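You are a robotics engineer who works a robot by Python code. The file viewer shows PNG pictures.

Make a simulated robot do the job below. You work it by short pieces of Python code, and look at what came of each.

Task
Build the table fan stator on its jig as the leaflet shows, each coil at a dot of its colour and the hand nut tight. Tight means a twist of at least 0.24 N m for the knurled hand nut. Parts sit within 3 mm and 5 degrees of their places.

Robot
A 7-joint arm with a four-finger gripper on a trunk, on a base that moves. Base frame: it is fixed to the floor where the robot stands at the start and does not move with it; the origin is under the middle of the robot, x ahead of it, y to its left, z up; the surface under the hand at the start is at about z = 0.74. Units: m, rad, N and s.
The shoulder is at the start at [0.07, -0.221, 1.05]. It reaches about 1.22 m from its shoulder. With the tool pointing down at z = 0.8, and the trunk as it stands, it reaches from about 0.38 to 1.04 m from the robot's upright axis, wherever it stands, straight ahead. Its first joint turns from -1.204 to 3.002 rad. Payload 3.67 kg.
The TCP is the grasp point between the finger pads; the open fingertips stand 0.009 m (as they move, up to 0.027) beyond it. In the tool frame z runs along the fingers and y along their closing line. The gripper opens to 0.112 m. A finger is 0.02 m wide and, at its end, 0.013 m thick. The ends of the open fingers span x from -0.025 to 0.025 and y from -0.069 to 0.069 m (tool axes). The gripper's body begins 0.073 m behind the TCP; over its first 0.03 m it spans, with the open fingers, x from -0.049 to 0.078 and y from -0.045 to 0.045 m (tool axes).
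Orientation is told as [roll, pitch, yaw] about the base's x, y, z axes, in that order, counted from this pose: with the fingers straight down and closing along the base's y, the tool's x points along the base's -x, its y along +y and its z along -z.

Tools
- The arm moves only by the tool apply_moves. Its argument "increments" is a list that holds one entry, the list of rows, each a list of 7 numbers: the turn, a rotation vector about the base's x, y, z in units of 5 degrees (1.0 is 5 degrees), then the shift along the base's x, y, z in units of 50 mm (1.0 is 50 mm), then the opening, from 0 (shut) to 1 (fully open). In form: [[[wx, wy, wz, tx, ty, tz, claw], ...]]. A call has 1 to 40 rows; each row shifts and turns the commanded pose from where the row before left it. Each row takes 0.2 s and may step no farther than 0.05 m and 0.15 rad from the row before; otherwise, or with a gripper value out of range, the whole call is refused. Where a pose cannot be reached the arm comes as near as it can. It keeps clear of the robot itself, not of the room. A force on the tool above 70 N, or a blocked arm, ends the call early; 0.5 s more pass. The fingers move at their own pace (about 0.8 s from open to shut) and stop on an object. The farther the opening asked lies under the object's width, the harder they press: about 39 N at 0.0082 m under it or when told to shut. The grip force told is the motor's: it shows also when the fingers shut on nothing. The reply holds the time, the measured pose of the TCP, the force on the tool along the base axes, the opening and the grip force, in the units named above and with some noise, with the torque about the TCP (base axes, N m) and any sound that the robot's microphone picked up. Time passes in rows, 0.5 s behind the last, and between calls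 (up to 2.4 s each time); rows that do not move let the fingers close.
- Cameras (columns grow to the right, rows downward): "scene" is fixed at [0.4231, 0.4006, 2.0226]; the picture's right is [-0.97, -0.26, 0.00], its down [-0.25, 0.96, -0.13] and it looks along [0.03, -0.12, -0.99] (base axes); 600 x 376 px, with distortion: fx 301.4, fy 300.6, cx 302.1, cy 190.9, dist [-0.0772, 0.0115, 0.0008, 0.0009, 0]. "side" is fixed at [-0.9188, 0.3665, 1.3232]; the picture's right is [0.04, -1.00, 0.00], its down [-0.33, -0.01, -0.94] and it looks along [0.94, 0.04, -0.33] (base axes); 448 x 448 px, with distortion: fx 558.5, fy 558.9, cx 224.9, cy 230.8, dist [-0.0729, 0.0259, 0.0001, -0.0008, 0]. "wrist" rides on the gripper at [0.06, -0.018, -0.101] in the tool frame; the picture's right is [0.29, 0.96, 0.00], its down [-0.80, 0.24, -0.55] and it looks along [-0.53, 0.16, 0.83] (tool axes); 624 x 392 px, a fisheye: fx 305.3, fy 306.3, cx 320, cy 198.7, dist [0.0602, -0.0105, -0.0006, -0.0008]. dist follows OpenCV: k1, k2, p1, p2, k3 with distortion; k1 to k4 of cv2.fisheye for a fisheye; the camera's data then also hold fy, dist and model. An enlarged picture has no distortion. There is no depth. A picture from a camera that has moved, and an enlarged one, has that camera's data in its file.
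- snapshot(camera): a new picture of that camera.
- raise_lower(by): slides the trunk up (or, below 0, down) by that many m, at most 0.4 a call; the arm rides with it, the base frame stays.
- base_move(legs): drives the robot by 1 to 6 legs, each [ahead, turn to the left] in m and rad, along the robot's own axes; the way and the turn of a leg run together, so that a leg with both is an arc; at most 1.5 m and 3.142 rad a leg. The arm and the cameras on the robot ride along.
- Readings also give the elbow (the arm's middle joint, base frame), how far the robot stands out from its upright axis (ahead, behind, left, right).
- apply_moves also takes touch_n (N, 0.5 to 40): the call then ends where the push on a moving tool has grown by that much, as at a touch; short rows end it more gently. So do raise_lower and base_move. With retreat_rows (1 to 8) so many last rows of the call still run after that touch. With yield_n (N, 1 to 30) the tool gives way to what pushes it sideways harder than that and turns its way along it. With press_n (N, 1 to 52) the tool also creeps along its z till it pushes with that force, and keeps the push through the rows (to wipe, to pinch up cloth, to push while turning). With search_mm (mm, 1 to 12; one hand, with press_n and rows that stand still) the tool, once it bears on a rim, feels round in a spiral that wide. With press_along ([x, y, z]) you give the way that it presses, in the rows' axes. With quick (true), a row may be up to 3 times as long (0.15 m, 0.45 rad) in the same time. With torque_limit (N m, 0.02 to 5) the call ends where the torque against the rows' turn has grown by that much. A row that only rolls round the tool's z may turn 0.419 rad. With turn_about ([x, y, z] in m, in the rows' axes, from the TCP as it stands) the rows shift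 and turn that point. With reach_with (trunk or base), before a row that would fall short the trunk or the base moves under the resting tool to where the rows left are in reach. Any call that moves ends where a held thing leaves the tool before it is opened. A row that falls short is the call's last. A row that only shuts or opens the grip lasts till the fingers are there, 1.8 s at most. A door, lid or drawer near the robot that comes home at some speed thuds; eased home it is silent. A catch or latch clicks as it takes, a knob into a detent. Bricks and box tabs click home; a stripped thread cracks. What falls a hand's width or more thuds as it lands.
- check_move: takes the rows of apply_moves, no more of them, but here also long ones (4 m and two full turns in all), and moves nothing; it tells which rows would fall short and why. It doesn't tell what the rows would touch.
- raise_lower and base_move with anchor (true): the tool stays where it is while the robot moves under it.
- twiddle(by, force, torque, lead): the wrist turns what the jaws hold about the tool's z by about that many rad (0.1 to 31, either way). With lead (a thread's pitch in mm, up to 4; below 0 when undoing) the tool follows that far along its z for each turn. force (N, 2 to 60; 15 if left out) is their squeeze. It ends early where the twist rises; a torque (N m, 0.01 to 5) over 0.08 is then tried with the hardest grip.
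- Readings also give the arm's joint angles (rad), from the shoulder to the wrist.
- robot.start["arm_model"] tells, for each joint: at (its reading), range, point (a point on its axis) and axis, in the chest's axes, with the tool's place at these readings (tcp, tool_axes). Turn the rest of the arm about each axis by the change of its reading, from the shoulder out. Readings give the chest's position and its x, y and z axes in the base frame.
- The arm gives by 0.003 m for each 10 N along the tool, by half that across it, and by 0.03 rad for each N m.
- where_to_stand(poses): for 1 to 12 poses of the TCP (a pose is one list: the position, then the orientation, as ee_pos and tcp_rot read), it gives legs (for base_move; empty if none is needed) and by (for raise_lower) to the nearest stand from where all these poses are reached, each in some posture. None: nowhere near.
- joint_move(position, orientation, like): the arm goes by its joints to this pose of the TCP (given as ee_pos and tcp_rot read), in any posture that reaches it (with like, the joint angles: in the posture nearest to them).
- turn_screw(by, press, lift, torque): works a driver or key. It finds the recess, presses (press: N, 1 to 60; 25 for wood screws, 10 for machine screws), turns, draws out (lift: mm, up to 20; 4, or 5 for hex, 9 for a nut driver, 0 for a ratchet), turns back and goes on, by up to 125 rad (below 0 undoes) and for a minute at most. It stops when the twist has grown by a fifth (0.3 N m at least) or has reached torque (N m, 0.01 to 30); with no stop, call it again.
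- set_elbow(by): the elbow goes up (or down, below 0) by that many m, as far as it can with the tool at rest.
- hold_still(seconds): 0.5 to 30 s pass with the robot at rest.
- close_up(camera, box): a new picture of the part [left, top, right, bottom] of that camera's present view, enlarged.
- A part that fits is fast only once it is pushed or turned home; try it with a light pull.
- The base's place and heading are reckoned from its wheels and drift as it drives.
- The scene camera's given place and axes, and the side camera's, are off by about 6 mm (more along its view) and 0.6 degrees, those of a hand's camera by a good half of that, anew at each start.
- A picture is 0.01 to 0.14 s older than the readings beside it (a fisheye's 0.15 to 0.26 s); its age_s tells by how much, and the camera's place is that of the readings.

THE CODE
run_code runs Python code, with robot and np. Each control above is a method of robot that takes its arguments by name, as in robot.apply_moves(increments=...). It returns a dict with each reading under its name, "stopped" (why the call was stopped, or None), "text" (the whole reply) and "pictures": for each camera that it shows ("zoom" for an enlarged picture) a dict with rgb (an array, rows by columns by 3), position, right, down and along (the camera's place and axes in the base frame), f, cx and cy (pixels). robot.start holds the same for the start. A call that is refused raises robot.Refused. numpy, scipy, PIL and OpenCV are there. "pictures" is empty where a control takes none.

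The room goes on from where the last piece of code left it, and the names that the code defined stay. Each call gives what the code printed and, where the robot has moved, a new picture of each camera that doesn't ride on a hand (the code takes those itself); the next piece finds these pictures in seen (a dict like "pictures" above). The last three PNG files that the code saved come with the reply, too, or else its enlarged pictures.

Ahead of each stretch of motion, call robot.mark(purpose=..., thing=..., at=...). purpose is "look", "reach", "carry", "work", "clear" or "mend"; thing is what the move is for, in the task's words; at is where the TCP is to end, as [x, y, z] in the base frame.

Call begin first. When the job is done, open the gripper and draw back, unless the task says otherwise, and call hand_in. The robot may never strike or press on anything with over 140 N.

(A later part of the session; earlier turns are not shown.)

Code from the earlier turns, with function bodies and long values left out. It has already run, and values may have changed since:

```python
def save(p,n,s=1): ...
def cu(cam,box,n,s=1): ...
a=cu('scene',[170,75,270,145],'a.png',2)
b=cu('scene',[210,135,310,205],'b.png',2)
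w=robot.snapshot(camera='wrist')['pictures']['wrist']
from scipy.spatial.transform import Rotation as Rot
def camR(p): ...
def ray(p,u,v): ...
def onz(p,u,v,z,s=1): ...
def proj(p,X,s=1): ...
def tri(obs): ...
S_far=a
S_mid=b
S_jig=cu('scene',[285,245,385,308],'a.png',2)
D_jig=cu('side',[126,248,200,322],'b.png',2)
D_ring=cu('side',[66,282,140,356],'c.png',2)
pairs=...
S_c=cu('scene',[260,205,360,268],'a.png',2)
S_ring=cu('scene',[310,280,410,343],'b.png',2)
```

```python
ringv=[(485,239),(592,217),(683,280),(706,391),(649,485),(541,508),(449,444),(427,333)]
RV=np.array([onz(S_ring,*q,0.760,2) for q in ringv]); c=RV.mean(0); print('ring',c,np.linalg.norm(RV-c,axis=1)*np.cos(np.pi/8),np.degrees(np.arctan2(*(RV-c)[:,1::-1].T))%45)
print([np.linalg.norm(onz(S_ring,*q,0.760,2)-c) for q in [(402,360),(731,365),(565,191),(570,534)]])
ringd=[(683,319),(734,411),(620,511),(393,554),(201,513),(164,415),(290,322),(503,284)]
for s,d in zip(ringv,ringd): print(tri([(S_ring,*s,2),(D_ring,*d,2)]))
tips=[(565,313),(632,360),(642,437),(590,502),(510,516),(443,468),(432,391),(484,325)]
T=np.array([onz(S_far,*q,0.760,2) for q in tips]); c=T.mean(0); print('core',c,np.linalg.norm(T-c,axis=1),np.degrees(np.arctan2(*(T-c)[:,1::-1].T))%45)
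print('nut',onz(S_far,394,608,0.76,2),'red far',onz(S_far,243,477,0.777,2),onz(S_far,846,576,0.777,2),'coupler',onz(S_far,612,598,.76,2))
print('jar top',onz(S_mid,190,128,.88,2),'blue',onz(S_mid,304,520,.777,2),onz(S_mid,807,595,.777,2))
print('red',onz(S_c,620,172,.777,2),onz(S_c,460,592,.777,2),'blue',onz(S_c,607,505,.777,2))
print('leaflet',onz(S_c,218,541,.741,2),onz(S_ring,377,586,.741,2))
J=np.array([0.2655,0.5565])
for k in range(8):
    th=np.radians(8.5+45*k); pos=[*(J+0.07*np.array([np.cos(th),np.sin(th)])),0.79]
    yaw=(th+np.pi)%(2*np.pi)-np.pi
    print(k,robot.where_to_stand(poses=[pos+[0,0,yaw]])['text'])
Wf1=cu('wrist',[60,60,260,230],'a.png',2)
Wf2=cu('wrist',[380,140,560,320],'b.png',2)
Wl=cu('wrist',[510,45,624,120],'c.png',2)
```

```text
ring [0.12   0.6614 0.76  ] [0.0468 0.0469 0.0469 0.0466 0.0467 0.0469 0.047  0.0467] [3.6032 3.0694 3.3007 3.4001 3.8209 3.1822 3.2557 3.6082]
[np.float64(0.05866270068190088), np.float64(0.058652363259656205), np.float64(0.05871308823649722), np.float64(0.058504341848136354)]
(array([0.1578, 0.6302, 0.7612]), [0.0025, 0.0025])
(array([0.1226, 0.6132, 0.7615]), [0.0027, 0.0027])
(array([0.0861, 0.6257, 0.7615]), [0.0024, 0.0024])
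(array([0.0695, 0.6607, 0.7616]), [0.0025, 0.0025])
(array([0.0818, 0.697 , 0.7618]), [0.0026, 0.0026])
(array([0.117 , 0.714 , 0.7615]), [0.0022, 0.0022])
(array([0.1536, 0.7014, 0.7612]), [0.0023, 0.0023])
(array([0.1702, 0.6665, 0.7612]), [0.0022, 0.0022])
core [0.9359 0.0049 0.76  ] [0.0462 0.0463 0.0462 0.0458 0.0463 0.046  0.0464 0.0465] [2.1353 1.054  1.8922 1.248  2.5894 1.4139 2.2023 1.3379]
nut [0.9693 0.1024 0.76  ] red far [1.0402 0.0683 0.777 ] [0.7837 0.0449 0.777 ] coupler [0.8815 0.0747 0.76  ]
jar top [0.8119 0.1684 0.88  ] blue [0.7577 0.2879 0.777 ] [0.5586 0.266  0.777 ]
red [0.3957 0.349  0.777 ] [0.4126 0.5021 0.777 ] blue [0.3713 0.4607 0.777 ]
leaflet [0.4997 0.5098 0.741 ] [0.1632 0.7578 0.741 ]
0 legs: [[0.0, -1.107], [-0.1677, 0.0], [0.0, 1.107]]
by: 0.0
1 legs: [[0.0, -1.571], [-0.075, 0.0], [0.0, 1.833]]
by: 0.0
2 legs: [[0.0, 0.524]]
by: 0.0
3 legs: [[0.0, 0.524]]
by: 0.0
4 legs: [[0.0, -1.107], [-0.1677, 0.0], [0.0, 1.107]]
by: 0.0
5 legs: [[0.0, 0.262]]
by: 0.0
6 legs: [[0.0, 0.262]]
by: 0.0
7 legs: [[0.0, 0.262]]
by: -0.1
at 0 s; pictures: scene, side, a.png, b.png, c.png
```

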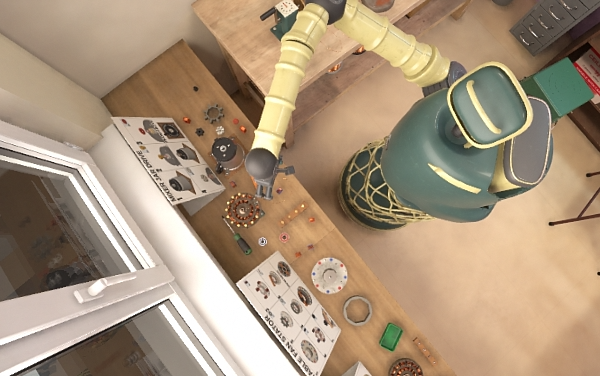

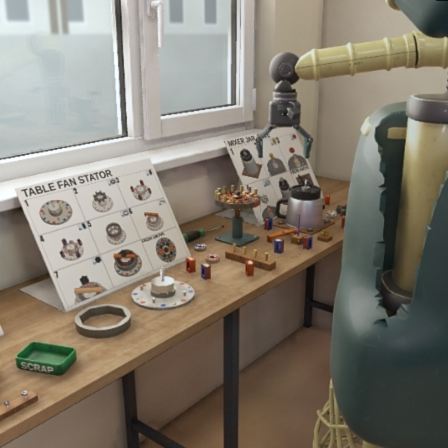

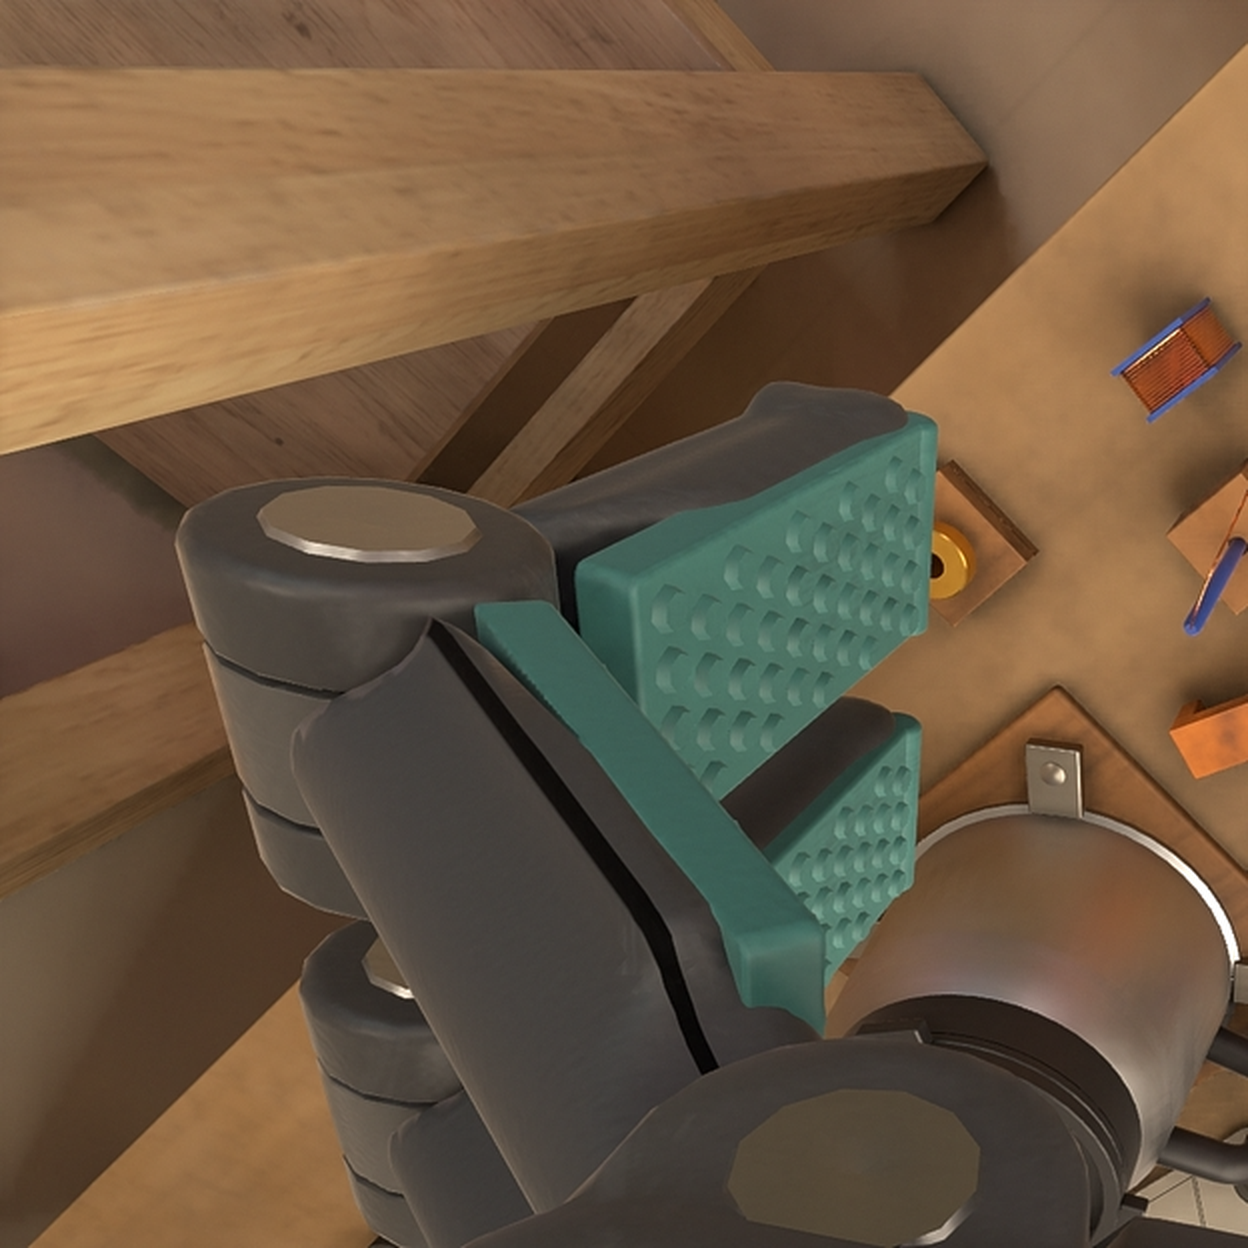

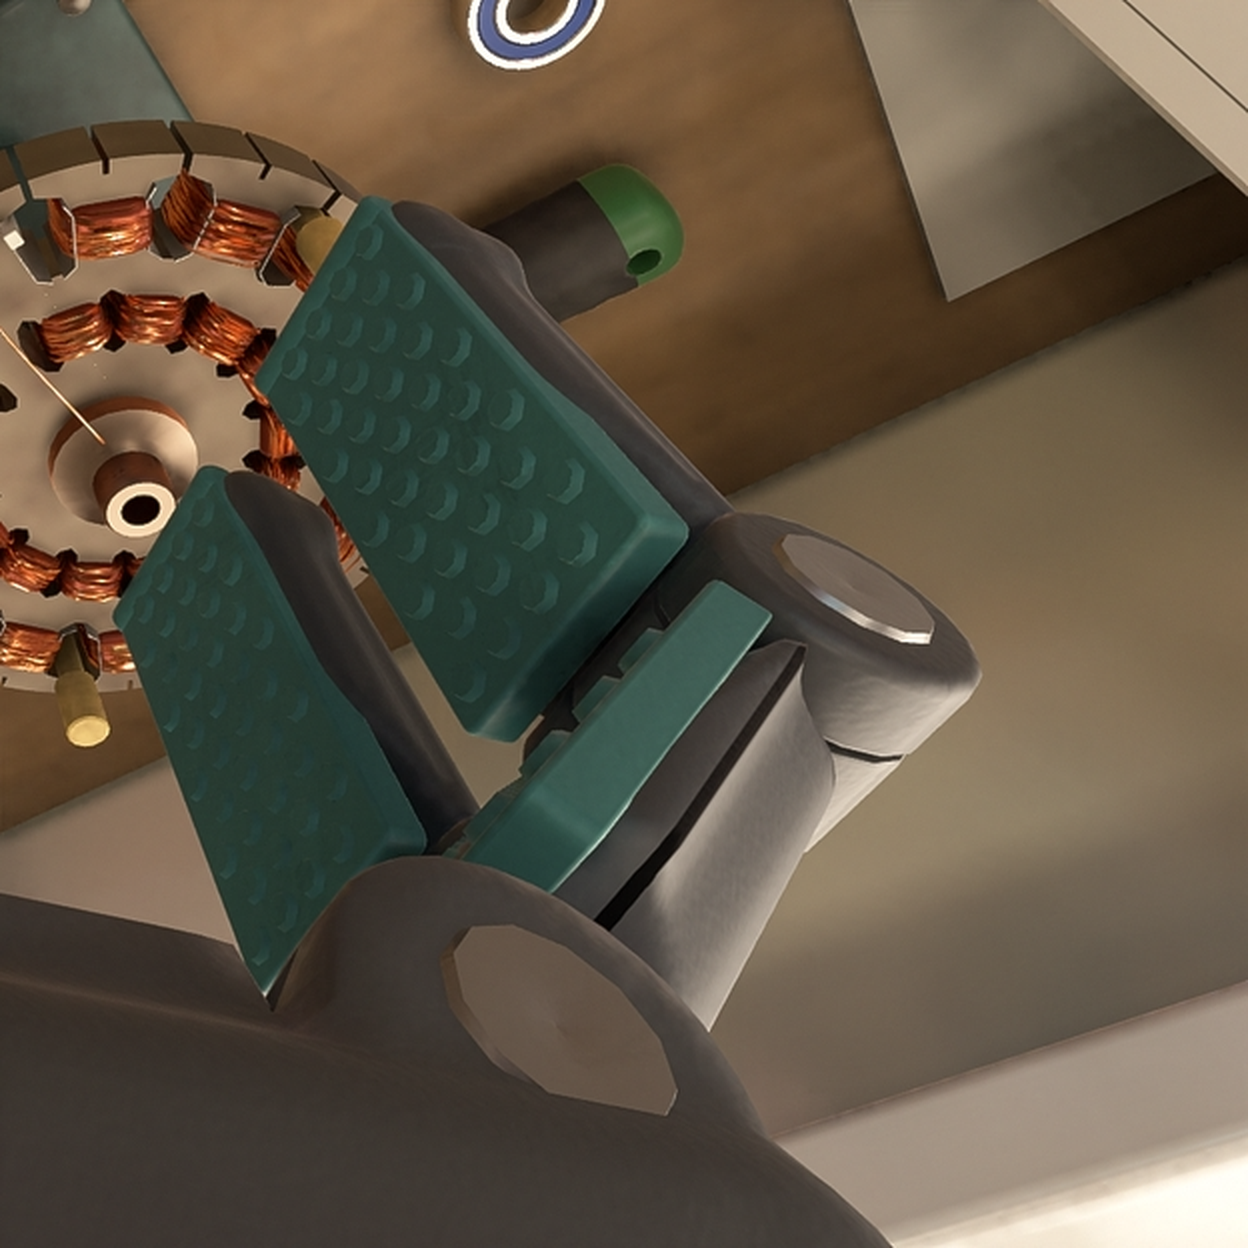

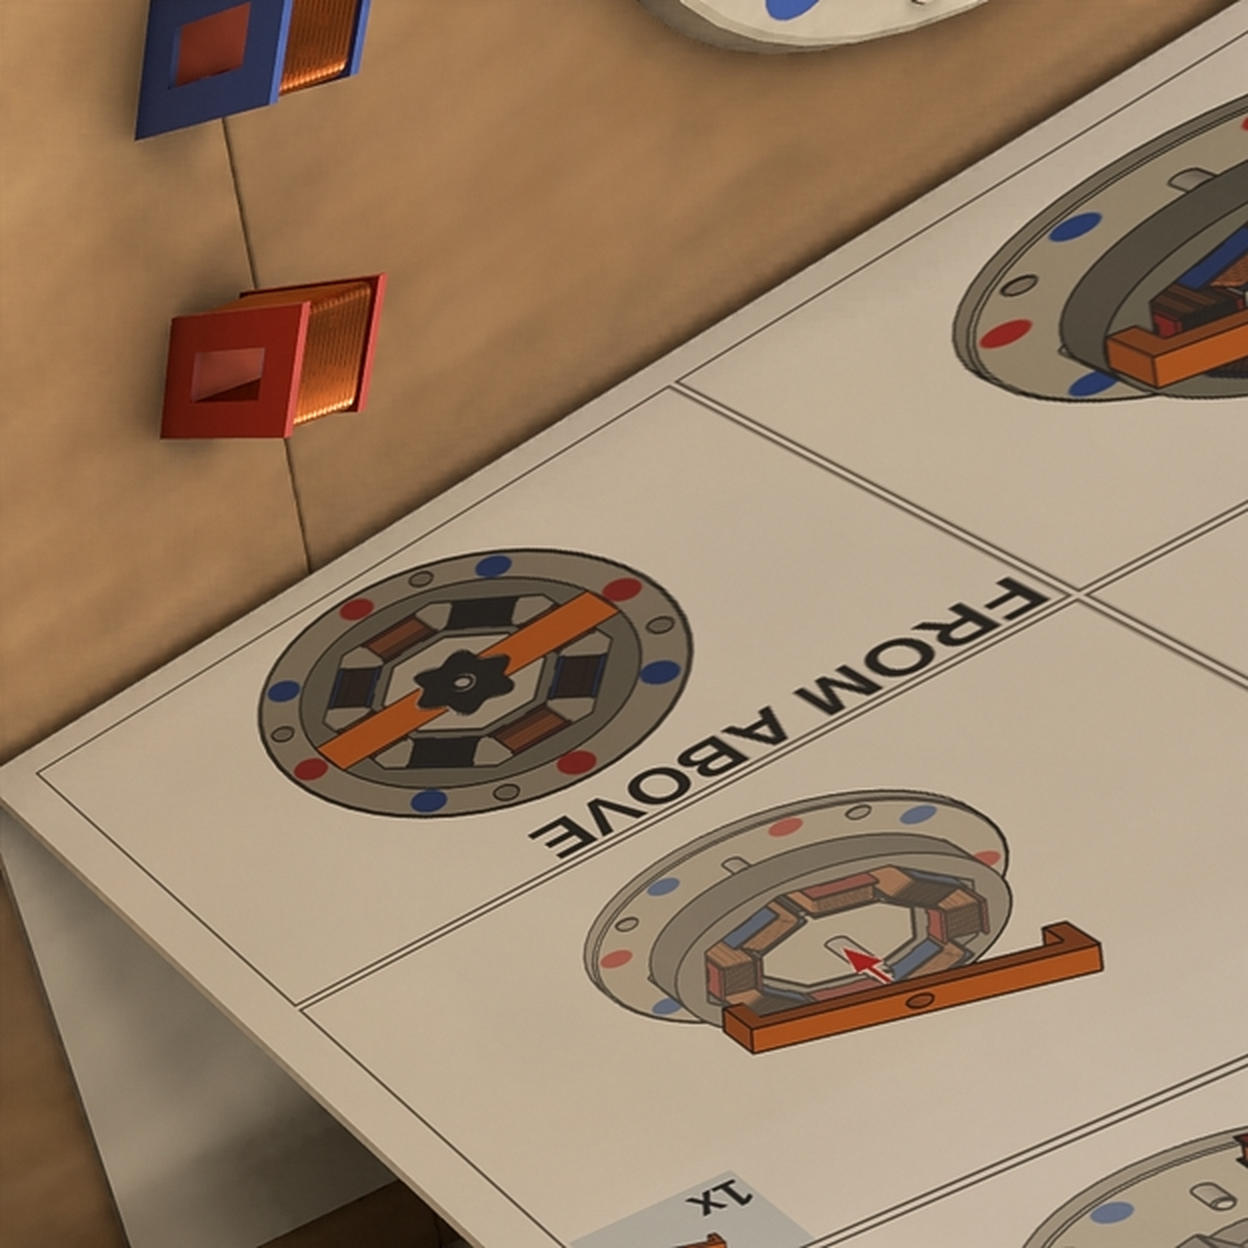

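```python
for p in (Wf1,Wf2,Wl): print({k:(v if k!='rgb' else v.shape) for k,v in p.items()})
for i in range(4):
    r=robot.snapshot(camera='wrist'); p=r['pictures']['wrist']; print(p['position'],p['along'],p['right'])
print(r.keys()); print(r['text'])
poses=[]
for k in range(8):
    th=np.radians(8.5+45*k); pos=[*(J+0.07*np.array([np.cos(th),np.sin(th)])),0.79]
    poses.append(pos+[0,0,(th+np.pi)%(2*np.pi)-np.pi])
poses+=[[1.04,0.068,0.79,0,0,0],[0.12,0.66,0.77,0,0,1.5],[0.395,0.349,0.79,0,0,0.2]]
print(robot.where_to_stand(poses=poses)['text'])
print(robot.check_move(increments=[[[0,0,0,7,-5,-3,1]]]))
D_m=cu('side',[250,195,350,265],'a.png',2)
Wm=cu('wrist',[225,35,345,215],'b.png',2)
```

```text
{'position': array([0.5203, 0.2432, 1.1257]), 'right': array([-0.2888,  0.9573,  0.0016]), 'down': array([0.7974, 0.2397, 0.5538]), 'along': array([ 0.5298,  0.1613, -0.8326]), 'f': 642.1, 'cx': 751.8, 'cy': 470.2, 'age_s': 0.182, 'rgb': (624, 624, 3)}
{'position': array([0.5203, 0.2432, 1.1257]), 'right': array([-0.2888,  0.9573,  0.0016]), 'down': array([0.7974, 0.2397, 0.5538]), 'along': array([ 0.5298,  0.1613, -0.8326]), 'f': 766.5, 'cx': -152.9, 'cy': 206.5, 'age_s': 0.182, 'rgb': (624, 624, 3)}
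{'position': array([0.5203, 0.2432, 1.1257]), 'right': array([-0.2888,  0.9573,  0.0016]), 'down': array([0.7974, 0.2397, 0.5538]), 'along': array([ 0.5298,  0.1613, -0.8326]), 'f': 710.1, 'cx': -506.8, 'cy': 701.2, 'age_s': 0.182, 'rgb': (624, 624, 3)}
[0.5203 0.2432 1.1257] [ 0.5298  0.1613 -0.8326] [-0.2888  0.9573  0.0016]
[0.5203 0.2432 1.1257] [ 0.5298  0.1613 -0.8326] [-0.2888  0.9573  0.0016]
[0.5203 0.2432 1.1257] [ 0.5298  0.1613 -0.8326] [-0.2888  0.9573  0.0016]
[0.5203 0.2432 1.1257] [ 0.5298  0.1613 -0.8326] [-0.2888  0.9573  0.0016]
dict_keys(['stopped', 'text', 'taken', 'pictures'])
taken
legs: [[0.0, 1.047]]
by: 0.0
{'stopped': None, 'text': 'every row is in reach', 'every row is in reach': '', 'pictures': {}}
at 0 s; pictures: scene, side, a.png, b.png
```

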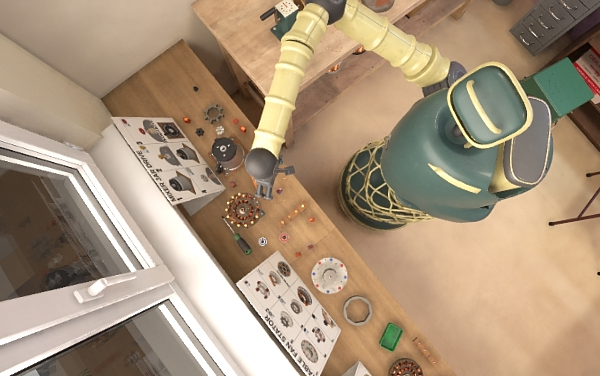

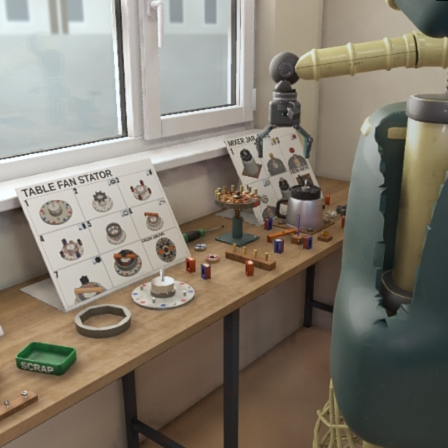

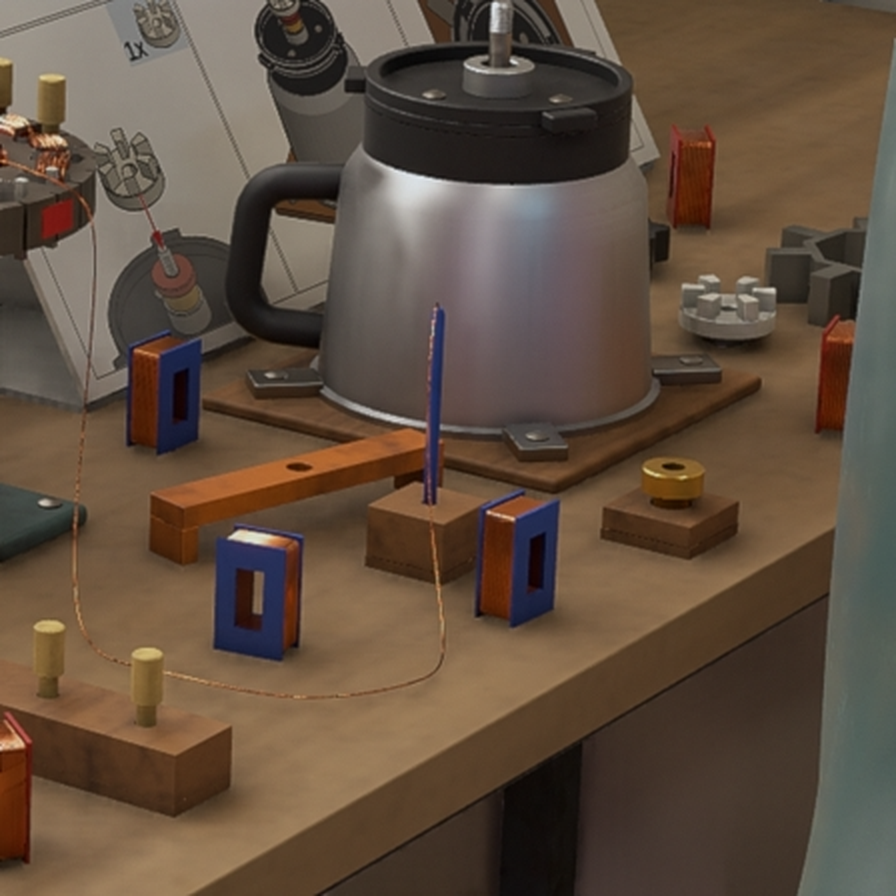

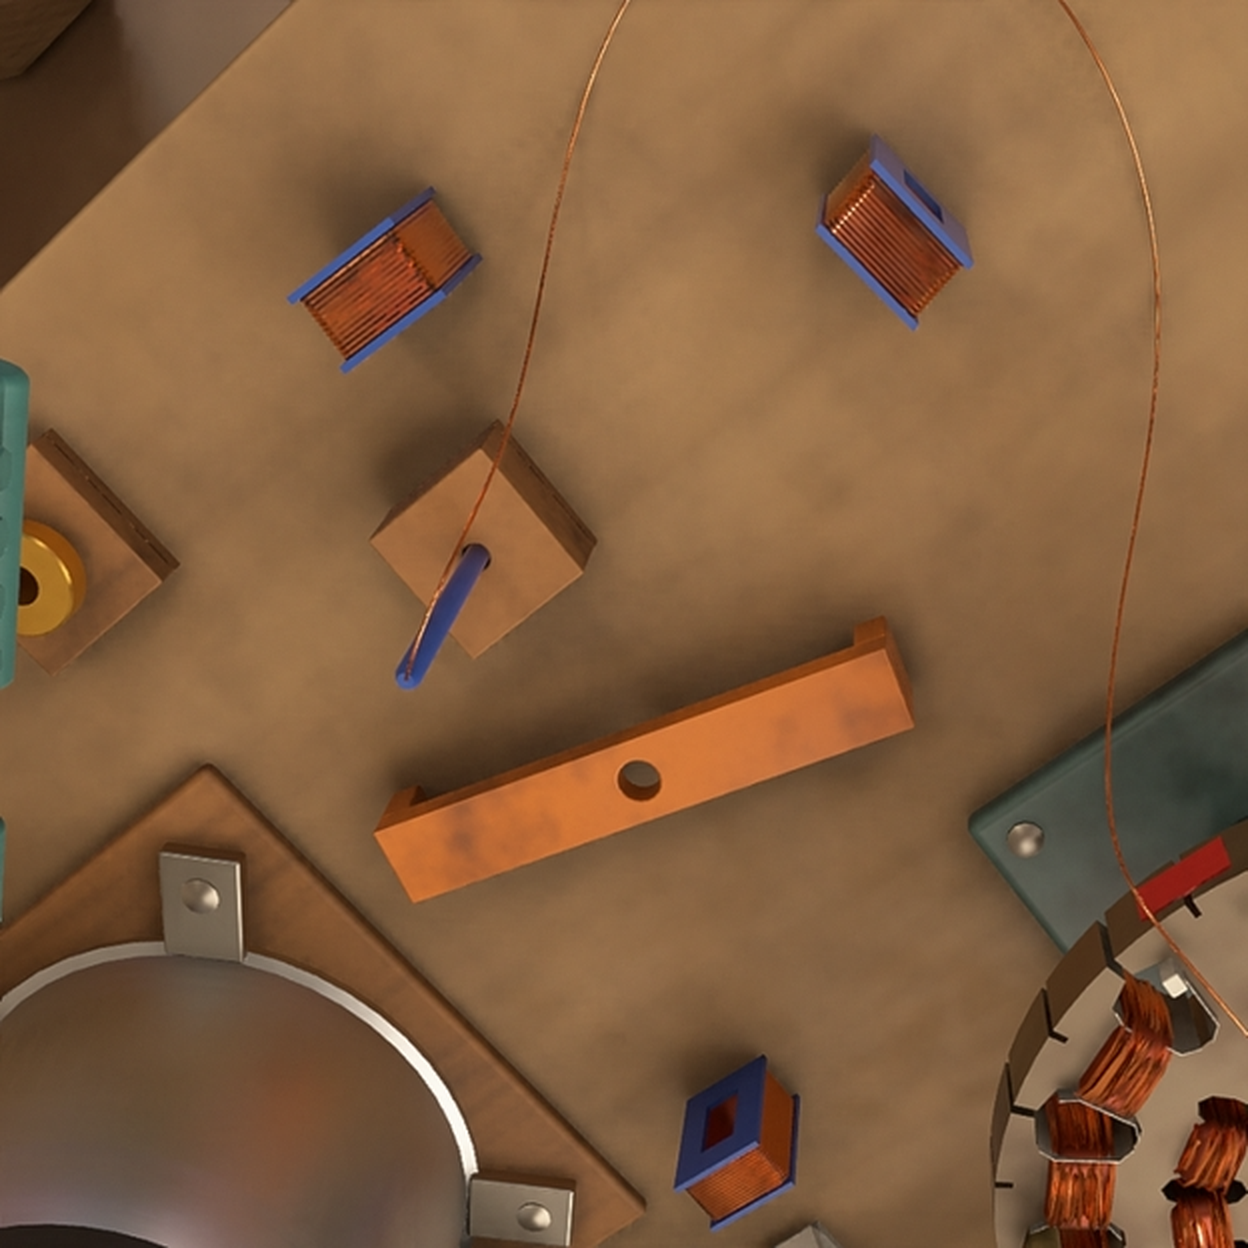

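```python
def coil_from(p,pts,s=2,z=0.777):
    P=np.array([onz(p,*q,z,s) for q in pts]); c=P.mean(0); w=(P[1]-P[0]+P[2]-P[3])/2; t=(P[3]-P[0]+P[2]-P[1])/2
    ax=(np.degrees(np.arctan2(w[1],w[0]))+90)%180
    return c,ax,np.linalg.norm(w),np.linalg.norm(t)
C0={}
C0['B_a']=coil_from(Wm,[(288,297),(388,218),(446,296),(345,373)])
C0['B_b']=coil_from(Wm,[(876,158),(972,265),(914,330),(816,230)])
C0['B_c']=coil_from(Wm,[(675,1186),(760,1141),(797,1183),(713,1229)])
C0['B_d']=coil_from(S_c,[(568,492),(629,472),(645,513),(583,534)])
C0['R_a']=coil_from(S_c,[(587,152),(654,151),(654,194),(588,195)])
C0['R_b']=coil_from(S_c,[(422,585),(483,561),(499,600),(438,624)])
C0['R_c']=coil_from(S_far,[(224,450),(275,461),(264,497),(212,486)])
C0['R_d']=coil_from(S_far,[(835,547),(879,575),(857,605),(813,577)])
for k,v in C0.items(): print(k,v)
print('bar',coil_from(Wm,[(374,833),(886,641),(914,725),(416,902)],z=0.762))
print('bar hole',tri([(Wm,639,780,2),(D_m,299,466,2)]))
print('needle top',tri([(Wm,407,680,2),(D_m,439,306,2)]),'base',tri([(Wm,476,557,2),(D_m,429,501,2)]))
print('jar top',tri([(S_mid,190,128,2),(D_m,502,0,2)]),'rim',tri([(S_mid,207,148,2),(D_m,499,65,2)]))
print('B_b corner',tri([(Wm,876,158,2),(D_m,283,547,2)]),tri([(Wm,877,135,2),(D_m,282,660,2)]))
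print('stator',onz(Wf2,140,510,.88,2))
Sall=cu('scene',[95,95,365,376],'a.png',2); Dall=cu('side',[0,110,340,340],'b.png',2)
AM=robot.start['arm_model']
def fk(q):
    R=np.eye(3);t=np.zeros(3);pts=[]
    for i in range(7):
        p=np.array(AM['point'][i]);a=np.array(AM['axis'][i]);a=a/np.linalg.norm(a);pts.append(R@p+t)
        Ri=Rot.from_rotvec(a*(q[i]-AM['at'][i])).as_matrix(); t=R@(p-Ri@p)+t; R=R@Ri
    return R@np.array(AM['tcp'])+t,R@np.array(AM['tool_axes']).T,np.array(pts)
```

```text
B_a (array([0.6019, 0.1792, 0.777 ]), np.float64(49.856214294997756), np.float64(0.022417575556162174), np.float64(0.014466720830396657))
B_b (array([0.5687, 0.2625, 0.777 ]), np.float64(152.67482959923132), np.float64(0.02271715078896325), np.float64(0.01431942621446775))
B_c (array([0.7613, 0.285 , 0.777 ]), np.float64(49.359439768504785), np.float64(0.022859667980329526), np.float64(0.013962159491493513))
B_d (array([0.3717, 0.46  , 0.777 ]), np.float64(122.967721545568), np.float64(0.022312980210426867), np.float64(0.015029063767484066))
R_a (array([0.3954, 0.3493, 0.777 ]), np.float64(105.67956043288584), np.float64(0.023176331241231356), np.float64(0.014925866458001185))
R_b (array([0.4124, 0.5022, 0.777 ]), np.float64(125.944534364145), np.float64(0.022432989411690186), np.float64(0.01424722671184096))
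R_c (array([1.0404, 0.0668, 0.777 ]), np.float64(92.4162927728326), np.float64(0.0223640363957864), np.float64(0.016230026516544063))
R_d (array([0.7837, 0.0449, 0.777 ]), np.float64(71.8462908391991), np.float64(0.022270251787111596), np.float64(0.015716625636510564))
bar (array([0.6799, 0.243 , 0.762 ]), np.float64(37.52003171245539), np.float64(0.11220065763806658), np.float64(0.017549326608516852))
bar hole (array([0.6831, 0.2475, 0.757 ]), [0.0047, 0.0047])
needle top (array([0.6458, 0.2071, 0.8271]), [0.0039, 0.0039]) base (array([0.6465, 0.207 , 0.7587]), [0.0043, 0.0043])
jar top (array([0.8086, 0.1741, 0.8898]), [0.0036, 0.0036]) rim (array([0.8084, 0.1745, 0.866 ]), [0.0031, 0.0031])
B_b corner (array([0.5577, 0.2605, 0.774 ]), [0.0048, 0.0048]) (array([0.5581, 0.2602, 0.7356]), [0.004, 0.004])
stator [0.6732 0.3833 0.88  ]
at 0 s; pictures: a.png, b.png
```

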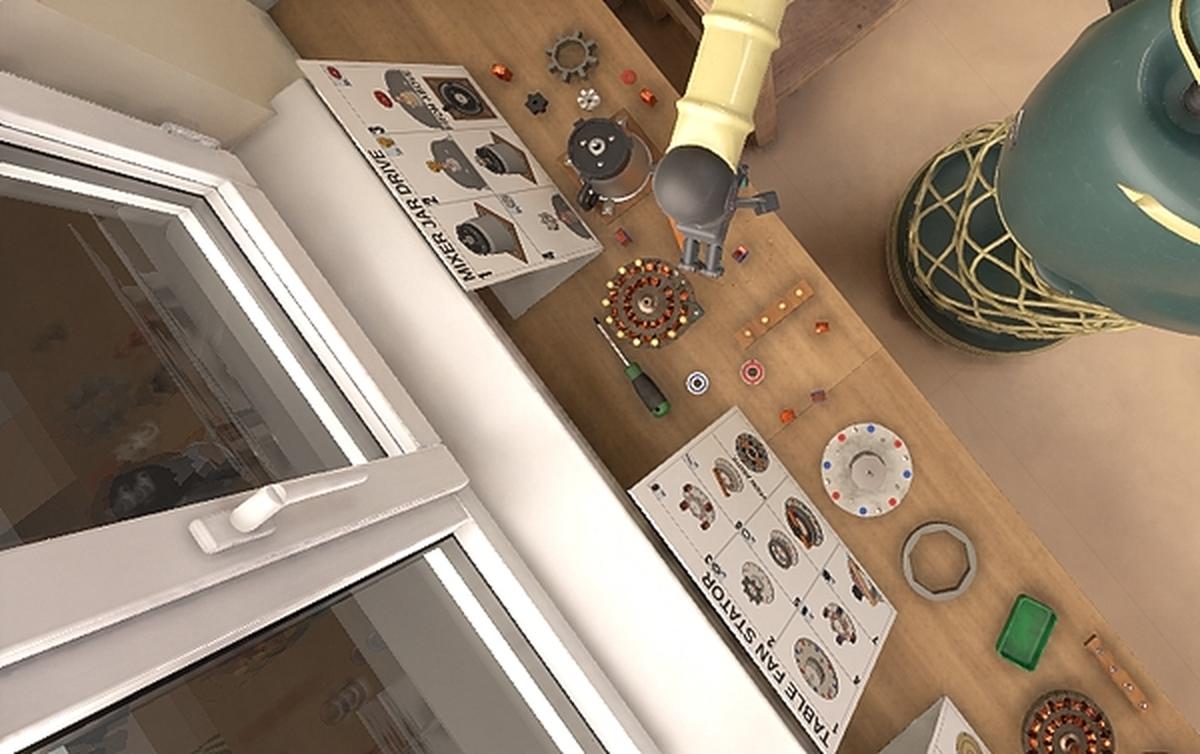

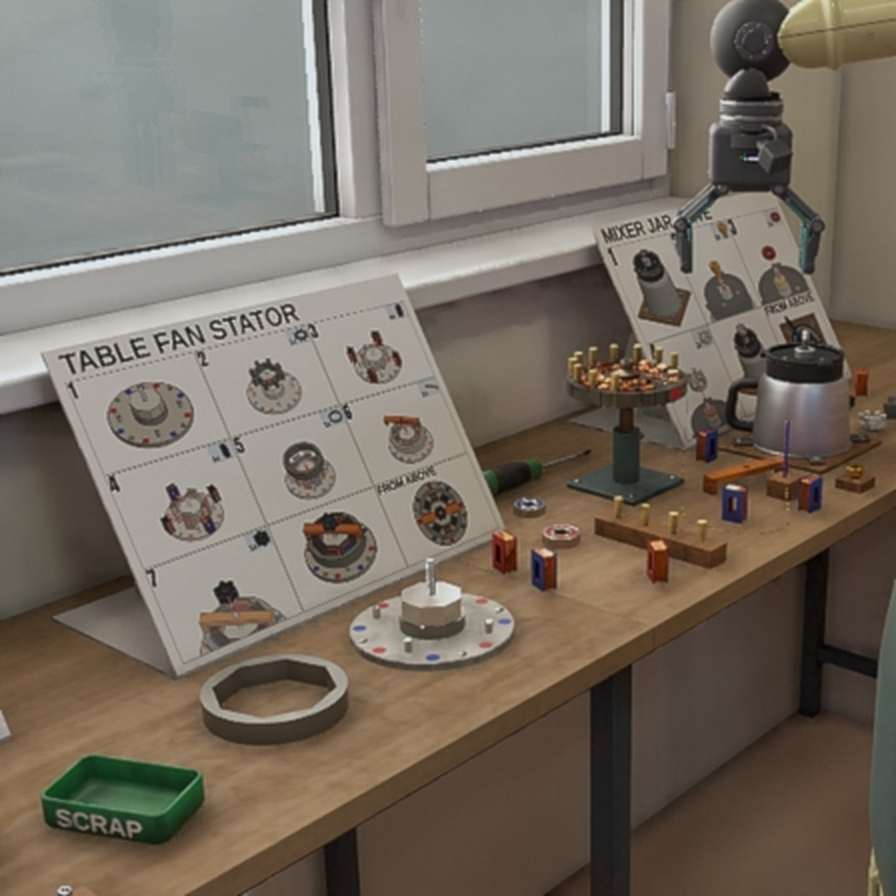

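```python
for n,s,d in [('L1 top R',(628,490),(399,274)),('L1 bot R',(736,406),(506,530)),('L1 bot L',(897,611),(177,676)),('L2 top L',(467,292),(594,222)),('L2 top R',(298,60),(779,193)),('L2 bot L',(602,250),(688,451)),('stator hub',(646,303),(626,353))]:
    print(n,*tri([(Sall,*s,2),(Dall,*d,2)]))
D_s=cu('side',[205,175,285,250],'a.png',2)
S_s=cu('scene',[195,165,295,230],'b.png',2)
print('handle',tri([(S_mid,150,410,2),(D_m,245,185,2)]))
```

```text
L1 top R [0.5918 0.6311 1.0007] [0.0024, 0.0024]
L1 bot R [0.4995 0.5132 0.748 ] [0.0027, 0.0027]
L1 bot L [0.1646 0.7586 0.7461] [0.0032, 0.0032]
L2 top L [0.872  0.4367 1.0084] [0.0012, 0.0012]
L2 top R [1.2125 0.1833 0.9925] [0.0005, 0.0005]
L2 bot L [0.7908 0.3178 0.7392] [0.0003, 0.0003]
stator hub [0.6591 0.3903 0.8992] [0.0033, 0.0033]
handle (array([0.8158, 0.2659, 0.8178]), [0.0, 0.0])
at 0 s; pictures: a.png, b.png
```

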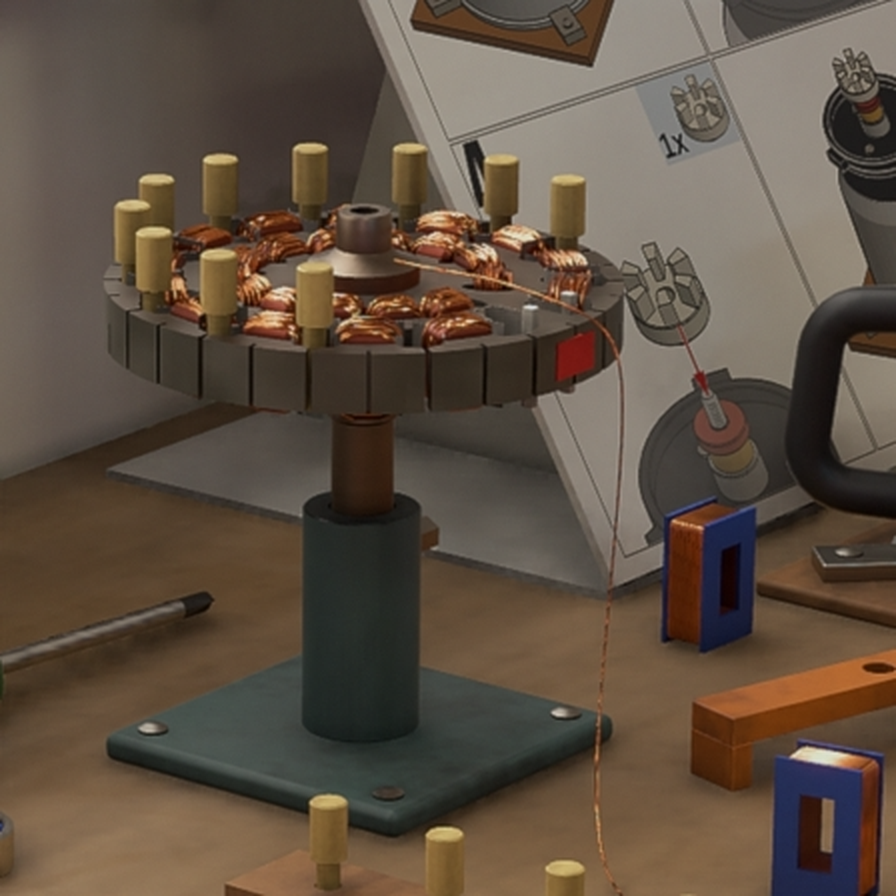

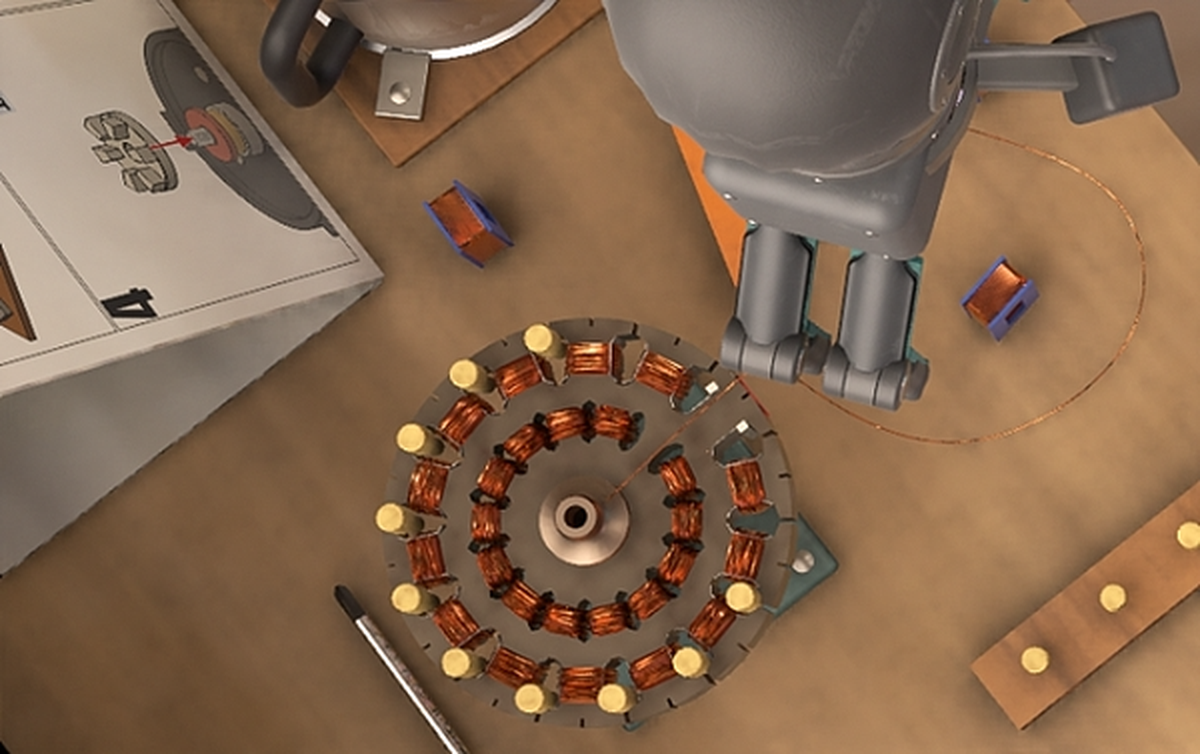

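```python
R0=np.diag([-1.,1,-1])
def Rz(a): return Rot.from_euler('z',a).as_matrix()
def Rtool(rpy): return Rot.from_euler('xyz',rpy).as_matrix()@R0
rad=np.radians; deg=np.degrees
CMD=np.array([*robot.start['ee_pos'],0.0,0.112])  # x y z yaw opening
LOG=[]
def brief(r):
    print({k:r[k] for k in ('t','stopped','ee_pos','tcp_rot','wrist_force','ft_torque','grip_width','grasp_force','joint angles','elbow') if k in r})
    ex=[k for k in r if k not in robot.start]
    if ex: print('  extra:',{k:r[k] for k in ex})
def plan(wps,v=0.045,w=0.14,rnd=0.06,acc=0.3,start=None):
    P=[np.array(CMD if start is None else start,float)]+[np.array(q,float) for q in wps]
    pts=[P[0]]
    for i in range(1,len(P)-1):
        a,b,c=P[i-1:i+2]; la=np.linalg.norm((b-a)[:3])+1e-9; lc=np.linalg.norm((c-b)[:3])+1e-9
        rr=rnd[i-1] if hasattr(rnd,'__len__') else rnd
        s=b+(a-b)*min(0.5,rr/la); e=b+(c-b)*min(0.5,rr/lc)
        for t in np.linspace(0,1,15): pts.append((1-t)**2*s+2*t*(1-t)*b+t*t*e)
    pts.append(P[-1]); pts=np.array(pts); d=np.diff(pts,axis=0)
    c=np.r_[0,np.cumsum(np.maximum(np.linalg.norm(d[:,:3],axis=1)/v,abs(d[:,3])/w)+1e-9)]
    n=1
    while True:
        k=np.arange(n); sp=np.minimum(1,np.minimum((k+.7)*acc,(n-k-.3)*acc))
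        if sp.sum()>=c[-1]: break
        n+=1
    s=np.cumsum(sp)/sp.sum()*c[-1]
    return np.array([np.interp(s,c,pts[:,j]) for j in range(5)]).T
def torows(Q,start=None):
    d=np.diff(np.vstack([CMD if start is None else start,Q]),axis=0)
    return [[0,0,float(deg(e[3])/5),*[float(x/0.05) for x in e[:3]],float(np.clip(q[4]/0.112,0,1))] for e,q in zip(d,Q)]
def run(Q,quiet=False,**kw):
    global CMD,LAST
    for i in range(0,len(Q),40):
        q=Q[i:i+40]; r=robot.apply_moves(increments=[torows(q)],**kw); LAST=r
        if r['stopped']:
            y=r['tcp_rot'][2]; y+=2*np.pi*round((q[-1][3]-y)/2/np.pi)
            CMD=np.array([*r['ee_pos'],y,q[-1][4]]); LOG.append((CMD.copy(),r)); brief(r); return r
        CMD=q[-1].copy(); LOG.append((CMD.copy(),r))
    if not quiet: brief(r)
    return r
def go(wps,v=0.045,w=0.14,rnd=0.06,acc=0.3,**kw): return run(plan(wps,v,w,rnd,acc),**kw)
def chk(wps,**kw):
    Q=plan(wps,**kw); Q2=Q if len(Q)<=40 else Q[::-1][::2][::-1]
    t=robot.check_move(increments=[torows(Q2)])['text']; print(len(Q),'rows:',t); return t.startswith('every row')
wp=[[0.92,0.012,0.97,rad(-20.8),0.108],[0.936,0.005,0.82,rad(-20.8),0.108]]
if chk(wp):
    robot.mark(purpose='reach',thing='stator core',at=[0.936,0.005,0.762])
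    r=go(wp); print(r['pictures'].keys())
    w=robot.snapshot(camera='wrist')['pictures']['wrist']; save(w,'a.png',2)
    Wc1=cu('wrist',[180,20,440,280],'b.png',2)
```

```text
16 rows: every row is in reach
{'t': 3.9, 'stopped': None, 'ee_pos': [0.9368, 0.0067, 0.8202], 'tcp_rot': [0.0, -0.003, -0.359], 'wrist_force': [-0.1, 0.2, 0.1], 'ft_torque': [0.0, 0.01, -0.01], 'grip_width': 0.1084, 'grasp_force': 0.0, 'joint angles': [1.759, 0.218, 1.175, 1.077, 1.906, 1.353, -1.998], 'elbow': [0.5782, -0.3036, 1.1327]}
  extra: {"joints allow a turn about the tool's z of": [5.236, -1.047]}
dict_keys([])
at 4 s; pictures: scene, side, a.png, b.png
```

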